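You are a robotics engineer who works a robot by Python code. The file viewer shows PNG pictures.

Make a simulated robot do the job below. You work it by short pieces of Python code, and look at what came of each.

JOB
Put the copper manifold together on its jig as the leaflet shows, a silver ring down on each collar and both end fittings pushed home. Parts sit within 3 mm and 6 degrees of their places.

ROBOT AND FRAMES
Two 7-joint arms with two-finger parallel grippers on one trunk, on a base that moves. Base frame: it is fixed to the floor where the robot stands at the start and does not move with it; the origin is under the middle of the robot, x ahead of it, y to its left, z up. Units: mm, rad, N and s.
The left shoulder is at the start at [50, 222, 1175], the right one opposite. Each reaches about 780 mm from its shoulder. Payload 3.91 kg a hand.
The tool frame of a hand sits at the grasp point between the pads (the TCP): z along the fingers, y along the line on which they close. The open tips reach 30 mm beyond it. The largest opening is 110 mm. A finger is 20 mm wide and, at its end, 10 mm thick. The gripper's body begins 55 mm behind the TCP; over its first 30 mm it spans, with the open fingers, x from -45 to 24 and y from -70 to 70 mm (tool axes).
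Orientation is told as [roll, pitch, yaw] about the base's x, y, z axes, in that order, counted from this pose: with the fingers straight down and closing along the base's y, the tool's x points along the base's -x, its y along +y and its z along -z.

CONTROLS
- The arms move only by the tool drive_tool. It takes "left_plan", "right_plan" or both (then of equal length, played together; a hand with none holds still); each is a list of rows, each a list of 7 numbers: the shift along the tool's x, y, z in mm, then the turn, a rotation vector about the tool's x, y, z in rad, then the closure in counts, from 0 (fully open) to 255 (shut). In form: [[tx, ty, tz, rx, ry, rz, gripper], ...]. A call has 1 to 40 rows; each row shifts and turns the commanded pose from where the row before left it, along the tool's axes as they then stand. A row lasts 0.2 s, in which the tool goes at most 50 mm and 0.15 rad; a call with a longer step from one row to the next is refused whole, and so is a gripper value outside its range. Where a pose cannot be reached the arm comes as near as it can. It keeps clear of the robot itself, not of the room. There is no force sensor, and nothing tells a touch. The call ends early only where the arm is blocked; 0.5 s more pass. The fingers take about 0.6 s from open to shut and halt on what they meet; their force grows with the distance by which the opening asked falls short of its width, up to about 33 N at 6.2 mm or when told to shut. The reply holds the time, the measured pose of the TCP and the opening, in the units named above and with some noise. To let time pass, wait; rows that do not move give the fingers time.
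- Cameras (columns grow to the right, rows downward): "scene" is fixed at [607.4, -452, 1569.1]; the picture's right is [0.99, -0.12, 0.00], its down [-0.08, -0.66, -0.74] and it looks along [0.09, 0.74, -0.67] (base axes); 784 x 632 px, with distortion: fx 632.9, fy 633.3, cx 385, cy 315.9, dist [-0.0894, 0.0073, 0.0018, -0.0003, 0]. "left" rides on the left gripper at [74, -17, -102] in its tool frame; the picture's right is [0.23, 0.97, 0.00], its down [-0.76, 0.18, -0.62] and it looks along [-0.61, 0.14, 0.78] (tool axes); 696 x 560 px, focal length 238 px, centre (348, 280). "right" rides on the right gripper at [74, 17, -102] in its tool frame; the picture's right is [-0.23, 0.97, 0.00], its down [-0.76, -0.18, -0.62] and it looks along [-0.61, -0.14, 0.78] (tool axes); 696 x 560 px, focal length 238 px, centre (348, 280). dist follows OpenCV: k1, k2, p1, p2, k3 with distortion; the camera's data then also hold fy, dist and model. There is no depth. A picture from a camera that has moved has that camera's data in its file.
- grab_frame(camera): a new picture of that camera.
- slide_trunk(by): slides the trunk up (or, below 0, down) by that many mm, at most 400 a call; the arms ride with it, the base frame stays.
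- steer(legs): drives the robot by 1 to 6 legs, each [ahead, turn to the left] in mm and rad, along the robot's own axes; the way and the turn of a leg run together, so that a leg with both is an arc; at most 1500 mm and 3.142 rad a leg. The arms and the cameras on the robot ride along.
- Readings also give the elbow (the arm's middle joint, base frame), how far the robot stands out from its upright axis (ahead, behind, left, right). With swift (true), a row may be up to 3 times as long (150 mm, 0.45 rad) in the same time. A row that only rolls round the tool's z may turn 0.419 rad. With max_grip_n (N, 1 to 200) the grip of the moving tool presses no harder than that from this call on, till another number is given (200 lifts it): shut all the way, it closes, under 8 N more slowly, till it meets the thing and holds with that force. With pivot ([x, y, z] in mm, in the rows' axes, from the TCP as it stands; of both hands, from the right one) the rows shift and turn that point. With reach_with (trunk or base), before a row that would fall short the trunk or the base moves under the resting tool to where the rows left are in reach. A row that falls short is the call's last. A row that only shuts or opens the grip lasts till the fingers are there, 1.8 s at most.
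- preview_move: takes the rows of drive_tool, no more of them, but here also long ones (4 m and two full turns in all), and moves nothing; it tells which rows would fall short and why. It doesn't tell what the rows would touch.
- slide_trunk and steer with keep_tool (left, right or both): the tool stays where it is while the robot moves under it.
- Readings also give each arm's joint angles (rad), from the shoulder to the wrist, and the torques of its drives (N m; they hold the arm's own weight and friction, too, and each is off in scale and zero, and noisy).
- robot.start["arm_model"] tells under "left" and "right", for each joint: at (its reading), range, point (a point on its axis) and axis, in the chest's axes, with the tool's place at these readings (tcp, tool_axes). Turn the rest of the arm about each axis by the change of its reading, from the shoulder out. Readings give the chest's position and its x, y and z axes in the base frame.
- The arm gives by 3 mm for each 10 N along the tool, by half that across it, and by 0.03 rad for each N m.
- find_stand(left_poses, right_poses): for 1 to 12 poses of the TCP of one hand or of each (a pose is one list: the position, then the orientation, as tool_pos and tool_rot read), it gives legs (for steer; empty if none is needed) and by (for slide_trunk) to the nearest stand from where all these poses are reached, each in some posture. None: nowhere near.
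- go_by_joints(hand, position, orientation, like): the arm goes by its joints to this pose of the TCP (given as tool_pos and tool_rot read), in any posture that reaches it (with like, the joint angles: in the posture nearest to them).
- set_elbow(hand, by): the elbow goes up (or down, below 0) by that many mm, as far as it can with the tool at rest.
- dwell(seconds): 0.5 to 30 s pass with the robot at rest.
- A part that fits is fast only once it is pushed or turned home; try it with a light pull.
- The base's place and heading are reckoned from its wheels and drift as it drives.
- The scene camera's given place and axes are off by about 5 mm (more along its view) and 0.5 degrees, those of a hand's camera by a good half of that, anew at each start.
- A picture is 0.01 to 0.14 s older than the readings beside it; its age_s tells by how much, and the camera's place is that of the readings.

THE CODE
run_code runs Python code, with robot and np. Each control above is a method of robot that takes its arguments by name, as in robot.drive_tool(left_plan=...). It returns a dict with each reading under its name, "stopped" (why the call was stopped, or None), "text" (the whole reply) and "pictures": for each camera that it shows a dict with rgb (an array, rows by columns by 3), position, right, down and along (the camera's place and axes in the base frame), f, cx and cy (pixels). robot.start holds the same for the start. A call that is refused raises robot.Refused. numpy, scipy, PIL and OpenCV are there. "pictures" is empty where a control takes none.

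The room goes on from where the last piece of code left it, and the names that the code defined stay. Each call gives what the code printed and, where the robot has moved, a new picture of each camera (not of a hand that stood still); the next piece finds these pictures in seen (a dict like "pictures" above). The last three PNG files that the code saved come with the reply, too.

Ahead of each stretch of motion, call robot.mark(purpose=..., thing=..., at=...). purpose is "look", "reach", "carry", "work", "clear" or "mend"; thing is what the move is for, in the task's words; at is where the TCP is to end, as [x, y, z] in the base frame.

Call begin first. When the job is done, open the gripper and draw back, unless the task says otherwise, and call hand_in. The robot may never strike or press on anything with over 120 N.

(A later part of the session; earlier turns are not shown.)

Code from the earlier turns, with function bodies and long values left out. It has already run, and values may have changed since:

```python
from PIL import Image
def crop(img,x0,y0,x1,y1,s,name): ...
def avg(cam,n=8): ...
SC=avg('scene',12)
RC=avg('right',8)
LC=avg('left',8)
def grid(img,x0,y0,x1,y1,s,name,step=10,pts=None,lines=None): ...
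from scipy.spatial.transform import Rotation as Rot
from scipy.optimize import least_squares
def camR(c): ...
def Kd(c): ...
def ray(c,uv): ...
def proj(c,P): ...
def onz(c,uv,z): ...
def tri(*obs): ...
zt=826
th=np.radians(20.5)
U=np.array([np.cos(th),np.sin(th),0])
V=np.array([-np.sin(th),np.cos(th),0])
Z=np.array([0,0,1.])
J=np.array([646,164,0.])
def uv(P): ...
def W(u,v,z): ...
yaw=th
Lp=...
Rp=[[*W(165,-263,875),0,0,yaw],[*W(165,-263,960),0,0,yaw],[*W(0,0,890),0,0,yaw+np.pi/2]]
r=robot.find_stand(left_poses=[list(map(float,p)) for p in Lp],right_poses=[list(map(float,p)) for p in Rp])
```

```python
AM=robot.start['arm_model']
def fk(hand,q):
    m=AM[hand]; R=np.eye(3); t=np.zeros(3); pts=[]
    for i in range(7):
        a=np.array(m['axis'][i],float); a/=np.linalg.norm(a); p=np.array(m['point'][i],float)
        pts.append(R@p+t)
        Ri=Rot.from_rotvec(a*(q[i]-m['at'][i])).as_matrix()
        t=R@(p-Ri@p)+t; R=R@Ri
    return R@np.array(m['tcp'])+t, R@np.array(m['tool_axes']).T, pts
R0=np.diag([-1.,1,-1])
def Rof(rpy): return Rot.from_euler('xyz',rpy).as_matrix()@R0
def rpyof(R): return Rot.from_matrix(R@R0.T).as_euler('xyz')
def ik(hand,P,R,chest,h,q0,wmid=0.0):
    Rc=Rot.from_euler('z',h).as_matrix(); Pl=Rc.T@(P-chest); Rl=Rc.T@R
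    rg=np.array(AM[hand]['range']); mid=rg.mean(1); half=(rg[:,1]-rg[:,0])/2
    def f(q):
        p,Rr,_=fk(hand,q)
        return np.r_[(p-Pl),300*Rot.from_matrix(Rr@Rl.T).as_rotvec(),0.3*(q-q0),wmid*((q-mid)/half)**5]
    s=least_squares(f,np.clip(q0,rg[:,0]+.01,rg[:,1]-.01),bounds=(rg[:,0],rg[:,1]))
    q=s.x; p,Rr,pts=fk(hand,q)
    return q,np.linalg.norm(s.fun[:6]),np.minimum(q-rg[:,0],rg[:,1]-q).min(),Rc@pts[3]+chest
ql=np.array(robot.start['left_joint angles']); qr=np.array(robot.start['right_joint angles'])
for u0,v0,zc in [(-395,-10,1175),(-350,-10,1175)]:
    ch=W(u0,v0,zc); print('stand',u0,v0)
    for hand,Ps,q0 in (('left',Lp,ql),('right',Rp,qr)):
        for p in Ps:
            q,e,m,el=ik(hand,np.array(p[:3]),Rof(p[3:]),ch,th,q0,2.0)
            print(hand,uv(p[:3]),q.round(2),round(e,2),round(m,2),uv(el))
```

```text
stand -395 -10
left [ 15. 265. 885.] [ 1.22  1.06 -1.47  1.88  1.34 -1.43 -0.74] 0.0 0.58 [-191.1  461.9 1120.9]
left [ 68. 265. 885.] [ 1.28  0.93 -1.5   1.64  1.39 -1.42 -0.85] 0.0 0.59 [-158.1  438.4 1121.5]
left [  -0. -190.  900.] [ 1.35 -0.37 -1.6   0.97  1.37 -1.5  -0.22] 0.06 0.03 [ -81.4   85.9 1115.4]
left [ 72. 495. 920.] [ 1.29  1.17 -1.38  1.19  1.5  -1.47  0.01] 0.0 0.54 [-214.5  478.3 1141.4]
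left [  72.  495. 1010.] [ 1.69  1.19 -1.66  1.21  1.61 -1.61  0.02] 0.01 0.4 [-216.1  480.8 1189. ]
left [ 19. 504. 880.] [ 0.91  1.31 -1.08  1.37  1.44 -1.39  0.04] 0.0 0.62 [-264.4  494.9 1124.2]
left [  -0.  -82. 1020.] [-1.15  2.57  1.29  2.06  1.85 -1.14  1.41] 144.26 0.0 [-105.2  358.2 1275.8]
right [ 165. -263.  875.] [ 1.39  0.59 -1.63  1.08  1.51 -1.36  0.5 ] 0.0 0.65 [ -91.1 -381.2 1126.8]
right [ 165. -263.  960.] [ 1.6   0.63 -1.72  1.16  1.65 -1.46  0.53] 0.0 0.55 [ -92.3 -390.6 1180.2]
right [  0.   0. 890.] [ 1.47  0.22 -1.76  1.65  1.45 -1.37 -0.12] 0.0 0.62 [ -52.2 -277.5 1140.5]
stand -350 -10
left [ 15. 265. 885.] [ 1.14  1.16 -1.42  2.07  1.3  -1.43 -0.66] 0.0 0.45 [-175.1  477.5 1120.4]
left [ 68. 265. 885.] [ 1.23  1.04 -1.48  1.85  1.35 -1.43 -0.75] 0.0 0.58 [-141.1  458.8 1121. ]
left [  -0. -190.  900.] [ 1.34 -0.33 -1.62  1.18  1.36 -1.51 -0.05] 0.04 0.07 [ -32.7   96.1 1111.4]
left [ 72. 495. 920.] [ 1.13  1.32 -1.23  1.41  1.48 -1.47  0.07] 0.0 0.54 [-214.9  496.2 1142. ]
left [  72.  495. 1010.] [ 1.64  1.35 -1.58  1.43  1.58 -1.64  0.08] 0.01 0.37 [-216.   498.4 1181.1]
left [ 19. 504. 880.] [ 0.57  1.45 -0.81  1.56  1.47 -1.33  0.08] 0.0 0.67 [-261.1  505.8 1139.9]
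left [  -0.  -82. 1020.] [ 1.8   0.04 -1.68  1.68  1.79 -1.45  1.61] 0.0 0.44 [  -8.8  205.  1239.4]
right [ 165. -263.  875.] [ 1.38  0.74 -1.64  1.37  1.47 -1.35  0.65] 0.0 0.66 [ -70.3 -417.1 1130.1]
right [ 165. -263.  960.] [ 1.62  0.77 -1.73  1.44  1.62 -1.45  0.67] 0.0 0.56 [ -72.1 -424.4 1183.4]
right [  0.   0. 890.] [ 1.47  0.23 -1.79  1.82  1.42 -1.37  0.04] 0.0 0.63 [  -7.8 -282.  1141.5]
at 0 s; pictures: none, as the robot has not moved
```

```python
Lp=[[*W(15,265,885),0,0,yaw-np.pi/2],[*W(68,265,885),0,0,yaw-np.pi/2],[*W(0,-185,900),0,0,yaw-np.pi/2],[*W(0,-185,990),0,0,yaw-np.pi/2],[*W(0,-82,1020),0,0,yaw],[*W(0,82,1030),0,0,yaw],[*W(72,495,920),0,0,yaw],[*W(72,495,1010),0,0,yaw],[*W(19,504,880),0,0,yaw],[*W(19,354,880),0,0,yaw]]
for ch,h in [(np.array([329,12,1175.]),0.3),(np.array([325,-5,1175.]),0.27)]:
    print('stand',uv(ch))
    for hand,Ps,q0 in (('left',Lp,ql),('right',Rp,qr)):
        q=q0
        for p in Ps:
            q,e,m,el=ik(hand,np.array(p[:3]),Rof(p[3:]),ch,h,q,2.0)
            print(hand,uv(p[:3]),q.round(2),round(e,2),round(m,2),uv(el))
```

```text
stand [-350.2  -31.4 1175. ]
left [ 15. 265. 885.] [ 0.95  1.3  -1.24  2.09  1.3  -1.42 -0.73] 0.0 0.42 [-188.2  464.2 1124.1]
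left [ 68. 265. 885.] [ 1.23  1.18 -1.5   1.88  1.37 -1.38 -0.8 ] 0.0 0.63 [-147.8  447.8 1133. ]
left [   0. -185.  900.] [ 1.4  -0.17 -1.68  1.37  1.42 -1.46  0.05] 0.01 0.23 [  -6.3  101.5 1124.8]
left [   0. -185.  990.] [ 1.69 -0.17 -1.68  1.42  1.71 -1.47  0.06] 0.01 0.24 [  -3.4  102.4 1207.3]
left [  -0.  -82. 1020.] [ 1.86  0.17 -1.74  1.8   1.82 -1.39  1.64] 0.0 0.57 [  -0.8  202.9 1256.3]
left [   0.   82. 1030.] [ 1.92  0.75 -1.79  2.17  1.8  -1.45  1.43] 0.0 0.35 [ -58.3  363.  1250.7]
left [ 72. 495. 920.] [ 1.39  1.43 -1.58  1.38  1.58 -1.38  0.  ] 0.0 0.63 [-210.9  475.7 1164. ]
left [  72.  495. 1010.] [ 1.7   1.45 -1.64  1.4   1.58 -1.64  0.01] 0.01 0.37 [-215.5  477.  1181.1]
left [ 19. 504. 880.] [ 1.15  1.57 -1.5   1.52  1.59 -1.22 -0.  ] 0.0 0.79 [-251.7  483.6 1168.3]
left [ 19. 354. 880.] [ 1.07  1.48 -1.4   1.94  1.4  -1.28  0.54] 0.0 0.57 [-226.9  479.  1155. ]
right [ 165. -263.  875.] [ 1.4   0.59 -1.66  1.3   1.48 -1.36  0.66] 0.0 0.65 [ -68.6 -420.5 1128.4]
right [ 165. -263.  960.] [ 1.62  0.62 -1.73  1.37  1.64 -1.45  0.68] 0.0 0.56 [ -69.5 -428.  1183.7]
right [  0.   0. 890.] [ 1.46  0.1  -1.77  1.71  1.43 -1.38  0.01] 0.0 0.5 [ -18.2 -282.2 1138.3]
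stand [-359.9  -45.9 1175. ]
left [ 15. 265. 885.] [ 0.85  1.36 -1.13  2.06  1.32 -1.4  -0.79] 0.0 0.45 [-199.4  451.1 1127.8]
left [ 68. 265. 885.] [ 1.18  1.24 -1.43  1.85  1.38 -1.38 -0.86] 0.0 0.63 [-158.1  435.  1132.9]
left [   0. -185.  900.] [ 1.43 -0.08 -1.7   1.44  1.45 -1.44  0.06] 0.01 0.32 [  -4.1  100.7 1131. ]
left [   0. -185.  990.] [ 1.71 -0.08 -1.7   1.48  1.72 -1.45  0.06] 0.01 0.32 [  -3.   101.8 1213.1]
left [  -0.  -82. 1020.] [ 1.86  0.26 -1.76  1.84  1.82 -1.39  1.62] 0.0 0.61 [  -5.2  202.9 1256. ]
left [   0.   82. 1030.] [ 1.93  0.84 -1.8   2.18  1.79 -1.47  1.39] 0.0 0.34 [ -71.1  360.6 1245. ]
left [ 72. 495. 920.] [ 1.38  1.45 -1.57  1.3   1.6  -1.38 -0.06] 0.0 0.63 [-209.1  457.8 1164.2]
left [  72.  495. 1010.] [ 1.69  1.46 -1.62  1.32  1.57 -1.64 -0.05] 0.01 0.37 [-213.8  459.3 1180.2]
left [ 19. 504. 880.] [ 1.14  1.58 -1.5   1.44  1.63 -1.21 -0.06] 0.0 0.79 [-249.3  466.4 1169.6]
left [ 19. 354. 880.] [ 1.04  1.52 -1.37  1.89  1.43 -1.26  0.48] 0.0 0.62 [-232.4  463.3 1160.4]
right [ 165. -263.  875.] [ 1.4   0.48 -1.66  1.19  1.49 -1.36  0.64] 0.0 0.65 [ -72.5 -415.1 1126.8]
right [ 165. -263.  960.] [ 1.61  0.51 -1.73  1.27  1.65 -1.45  0.66] 0.0 0.56 [ -72.8 -423.3 1183.2]
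right [  0.   0. 890.] [ 1.44  0.01 -1.75  1.6   1.44 -1.39 -0.05] 0.0 0.41 [ -34.2 -281.6 1134. ]
at 0 s; pictures: none, as the robot has not moved
```

```python
VIEWS={}
def look(cam,name=None,n=6):
    fr=[robot.grab_frame(camera=cam) for i in range(n)]
    p=dict(fr[-1]['pictures'][cam])
    p['f32']=np.mean([f['pictures'][cam]['rgb'].astype(np.float32) for f in fr],0)
    p['rgb']=p['f32'].round().astype(np.uint8); p['cam']=cam
    if cam!='scene':
        p['position']=np.mean([f['pictures'][cam]['position'] for f in fr],0)
        Rm=Rot.from_matrix([camR(f['pictures'][cam]) for f in fr]).mean().as_matrix()
        p['right'],p['down'],p['along']=Rm
        if cam+'_tool_pos' in fr[0]:
            p['tp']=np.mean([f[cam+'_tool_pos'] for f in fr],0)
            p['tR']=Rot.from_matrix([Rof(f[cam+'_tool_rot']) for f in fr]).mean().as_matrix()
    p['fr']=[{k:v for k,v in f.items() if k!='pictures'} for f in fr]
    if name: VIEWS[name]=p
    return p
look('scene','S0',12); look('right','R0'); look('left','L0')
print(VIEWS['R0']['fr'][0])
robot.mark(purpose='reach',thing='header (copper manifold body)',at=[710,128,1112])
r=robot.steer(legs=[[280,0],[46,0.28]]); print(r['text'])
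```

```text
{'stopped': None, 'text': 'taken', 'taken': ''}
clock: 3.2
left_tool_pos: [518.1, 489.7, 1045.4]
left_tool_rot: [0.001, -0.001, 0.285]
left_gripper_width: 110.0
left_joint angles: [0.562, 1.695, -0.417, 2.082, 1.735, -1.648, 0.459]
left_joint torques: [5.87, 5.03, 4.28, -0.67, -0.09, -0.1, 0.05]
left_elbow: [233.0, 518.0, 1208.0]
right_tool_pos: [713.9, 129.6, 1113.0]
right_tool_rot: [0.0, -0.001, 0.284]
right_gripper_width: 110.1
right_joint angles: [1.841, 0.211, -1.48, 1.574, 1.838, -1.714, 1.395]
right_joint torques: [12.46, 2.82, 4.25, -0.46, 0.29, 0.13, -0.01]
right_elbow: [725.6, -156.7, 1258.7]
trunk travel left (down, up): [-417.0, 65.0]
robot x, y, heading: [329.1, 7.4, 0.278]
stands out: [448.0, 293.0, 582.0, 321.0]
chest position: [328.8, 6.7, 1175.4]
chest axes: [[0.9602, 0.2794, 0.0], [-0.2794, 0.9602, 0.0], [0.0, 0.0, 1.0]]
at 3 s; pictures: scene, right, left
```

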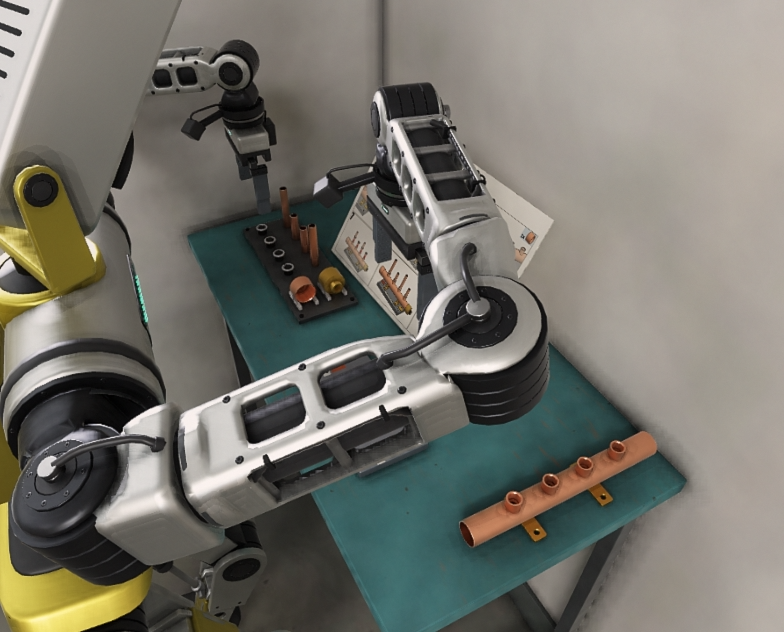

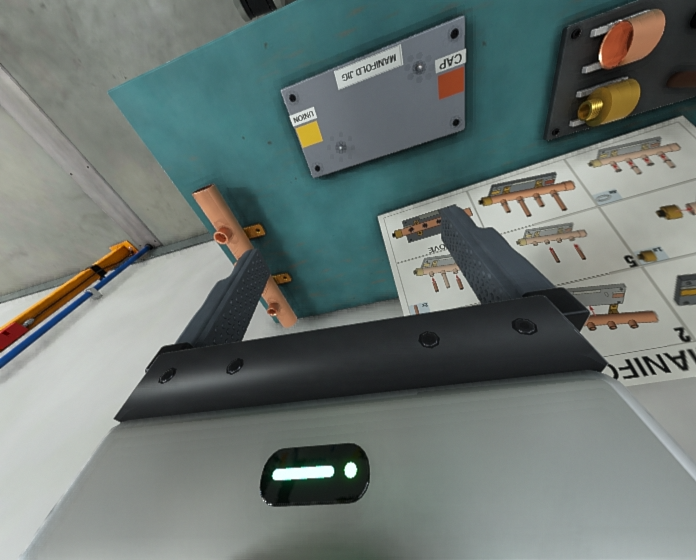

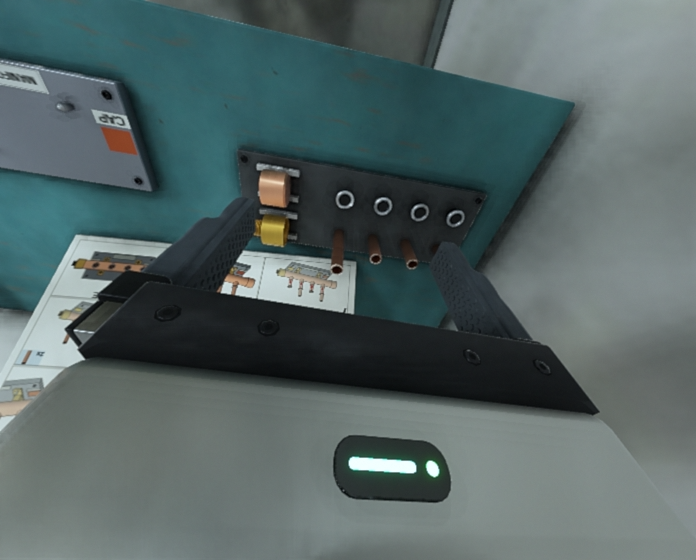

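```python
last=r
for hand in ('left','right'):
    for rep in (robot.start,):
        c=rep['pictures'][hand]; R=Rof(rep[hand+'_tool_rot'])
        print(hand,R.T@(c['position']-np.array(rep[hand+'_tool_pos'])),(camR(c)@R).round(4).tolist())
    c=seen[hand]; R=Rof(r[hand+'_tool_rot'])
    print(hand,R.T@(c['position']-np.array(r[hand+'_tool_pos'])),(camR(c)@R).round(4).tolist())
for i in range(5):
    c=robot.grab_frame(camera='right')['pictures']['right']; print(c['position'],c['along'],c['right'])
look('scene','S1',8); look('right','R1',8); look('left','L1',8)
grid(VIEWS['R1']['rgb'],170,0,480,340,4,'a.png')
grid(VIEWS['L1']['rgb'],220,135,500,290,5,'b.png')
grid(VIEWS['R1']['rgb'],380,0,696,330,4,'c.png')
```

```text
left [  73.418  -17.727 -103.   ] [[0.2263, 0.974, 0.0002], [-0.7619, 0.177, -0.623], [-0.6068, 0.1409, 0.7822]]
left [  73.973  -19.772 -102.694] [[0.2249, 0.9743, -0.0002], [-0.7623, 0.1759, -0.6229], [-0.6069, 0.1403, 0.7823]]
right [  73.6     16.602 -102.283] [[-0.2271, 0.9739, 0.0013], [-0.7614, -0.1768, -0.6237], [-0.6072, -0.1426, 0.7817]]
right [  75.187   16.872 -101.675] [[-0.2303, 0.9732, 0.0008], [-0.7616, -0.1796, -0.6227], [-0.6059, -0.1442, 0.7824]]
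[ 636.9  124.7 1214.6] [ 0.623  0.032 -0.782] [-0.052  0.999 -0.001]
[ 636.9  124.7 1214.6] [ 0.623  0.032 -0.782] [-0.052  0.999 -0.001]
[ 636.9  124.7 1214.6] [ 0.623  0.032 -0.782] [-0.052  0.999 -0.001]
[ 636.9  124.7 1214.6] [ 0.623  0.032 -0.782] [-0.052  0.999 -0.001]
[ 636.9  124.7 1214.6] [ 0.623  0.032 -0.782] [-0.052  0.999 -0.001]
at 3 s; pictures: a.png, b.png, c.png
```

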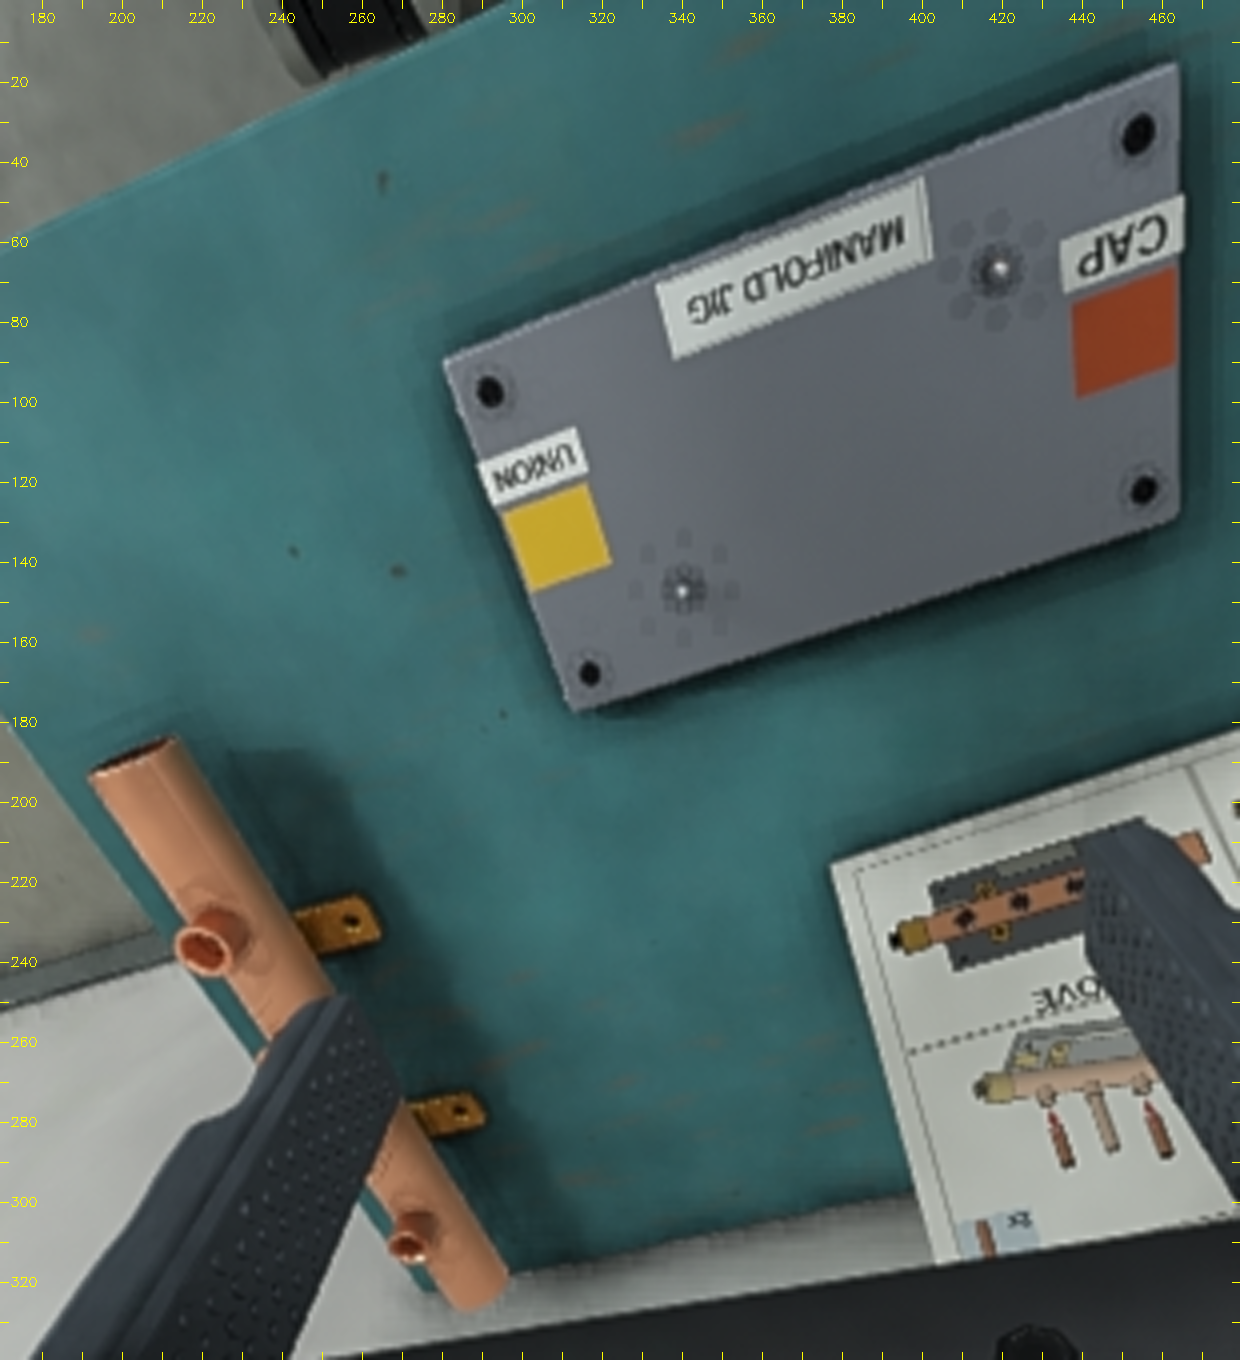

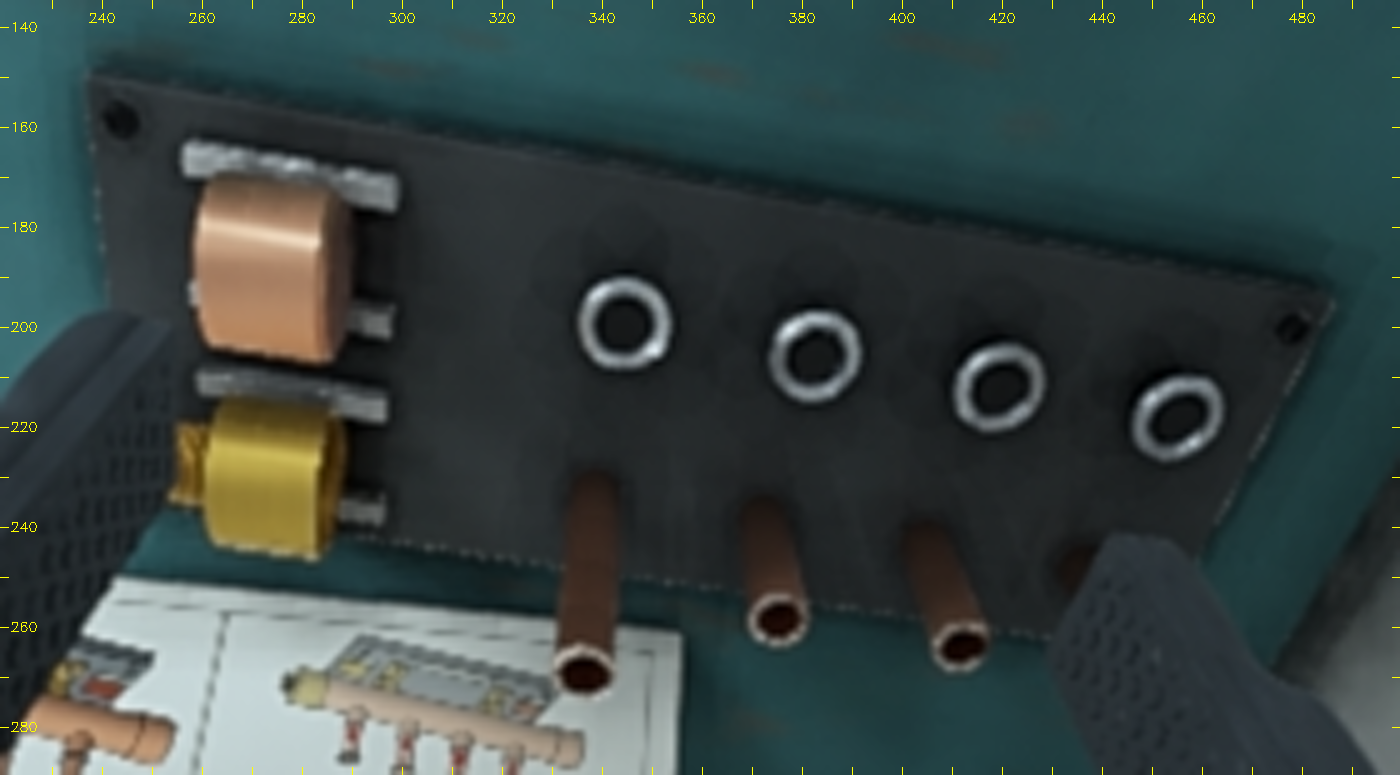

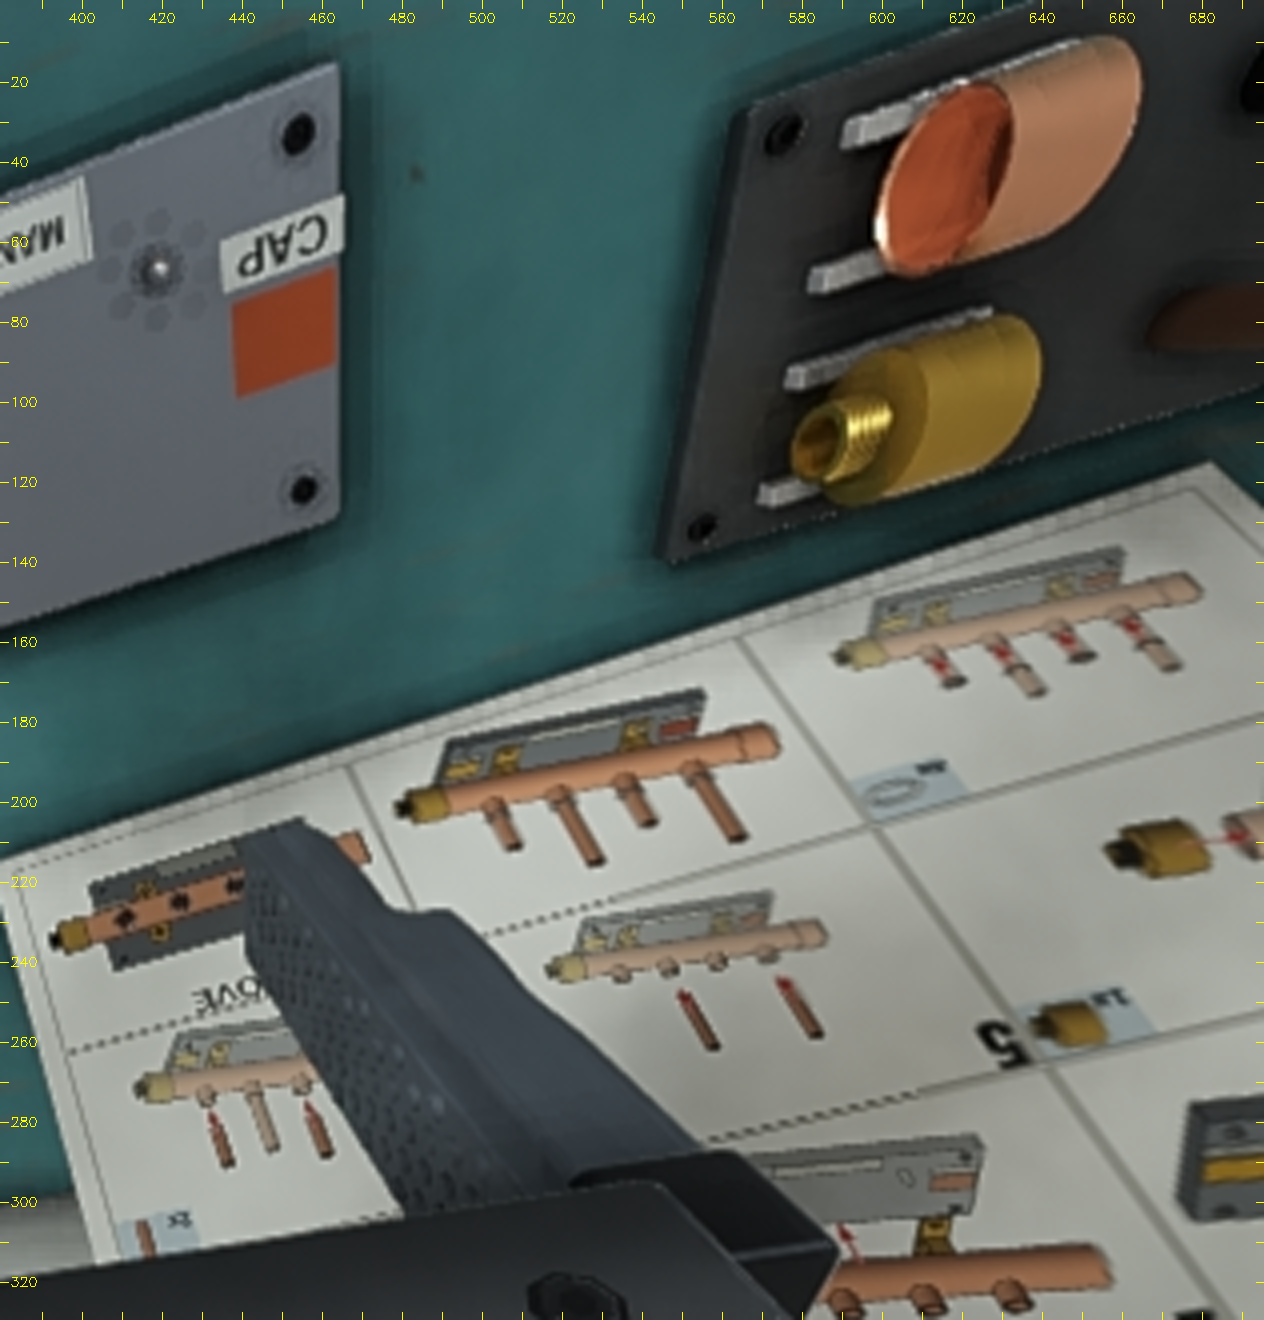

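```python
def nom_mount(hand):
    s=1 if hand=='right' else -1
    ri=np.array([-0.2272*s,0.9739,0]); al=np.array([-0.6069,-0.1416*s,0.7820]); ri/=np.linalg.norm(ri); al-=ri*(al@ri); al/=np.linalg.norm(al)
    return np.array([73.7,17.2*s,-102.4]),np.array([ri,np.cross(al,ri),al])
def toolpose(c,hand=None):
    hand=hand or c['cam']; p,M=nom_mount(hand)
    R=Rot.from_matrix(camR(c).T@M).as_matrix()
    return np.array(c['position'])-R@p,R
def toolcam(hand):
    p,M=nom_mount(hand); return dict(position=p,right=M[0],down=M[1],along=M[2],f=238.4,cx=348.,cy=280.)
for n in ('R0','R1','L0','L1'):
    p,R=toolpose(VIEWS[n]); print(n,p,rpyof(R))
for hand,n,nm in (('right','R1','a.png'),('left','L1','b.png')):
    tc=toolcam(hand); ls=[]
    for s in (1,-1):
        ls.append(proj(tc,[[10,55*s,-30],[10,55*s,30],[-10,55*s,30],[-10,55*s,-30]]))
        ls.append(proj(tc,[[10,55*s,30],[10,65*s,30],[10,65*s,0]]))
    x0=150 if hand=='right' else 140
    grid(VIEWS[n]['rgb'],x0,185,x0+400,365,4,nm,lines=ls)
```

```text
R0 [ 403.633    9.771 1112.228] [-0. -0.  0.]
R1 [ 712.522  128.532 1112.229] [-0.001 -0.     0.281]
L0 [ 316.274  407.886 1043.879] [-0.  0.  0.]
L1 [ 518.595  486.993 1045.654] [ 0.001 -0.     0.283]
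at 3 s; pictures: a.png, b.png
```

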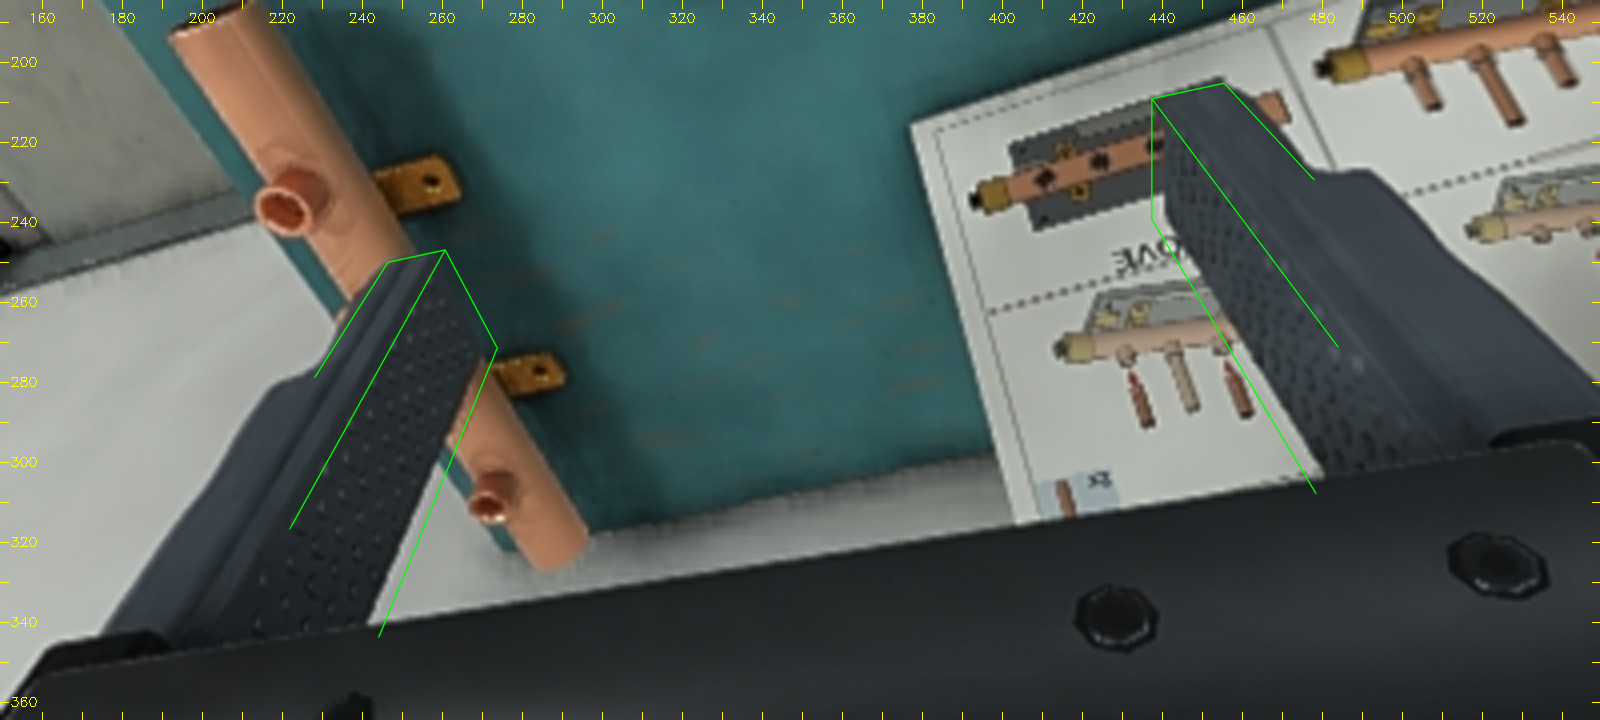

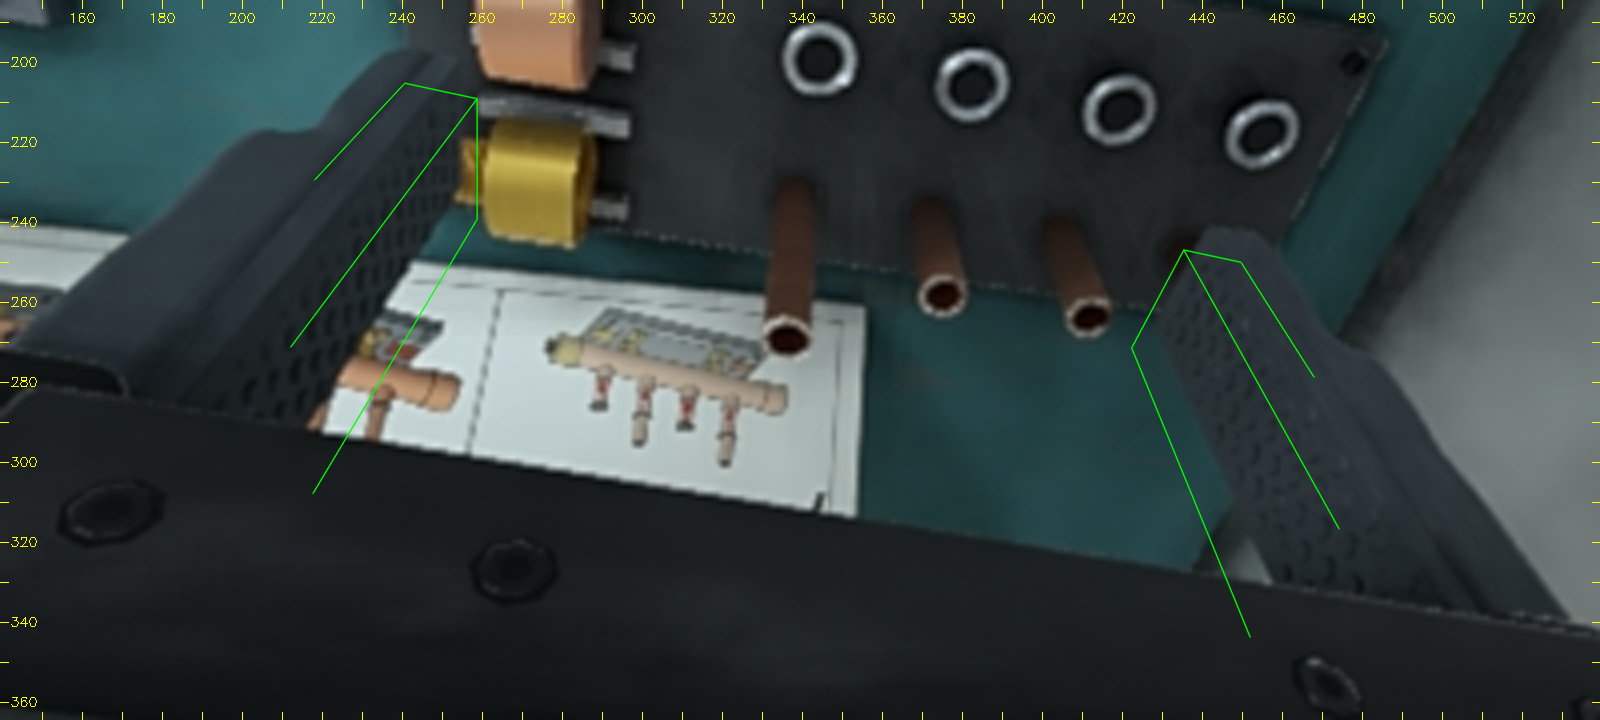

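```python
def enh(img,g=0.6): return (255*(img/255.)**g).astype(np.uint8)
a=grid(enh(VIEWS['R1']['rgb']),225,235,295,300,9,'t.png'); b=grid(enh(VIEWS['R1']['rgb']),420,190,490,255,9,'t.png')
c=grid(enh(VIEWS['L0']['rgb']),215,185,285,250,9,'t.png'); d=grid(enh(VIEWS['L0']['rgb']),410,230,480,295,9,'t.png')
Image.fromarray(np.vstack([np.hstack([a,b]),np.hstack([c,d])])).save('a.png')
a=grid(enh(VIEWS['R1']['rgb'],.5),140,300,560,400,3,'t.png'); b=grid(enh(VIEWS['L1']['rgb'],.5),140,290,560,390,3,'t.png')
Image.fromarray(np.vstack([a,b])).save('b.png')
grid(VIEWS['L1']['rgb'],0,40,200,210,6,'c.png')
```

```text
at 3 s; pictures: t.png, b.png, c.png
```

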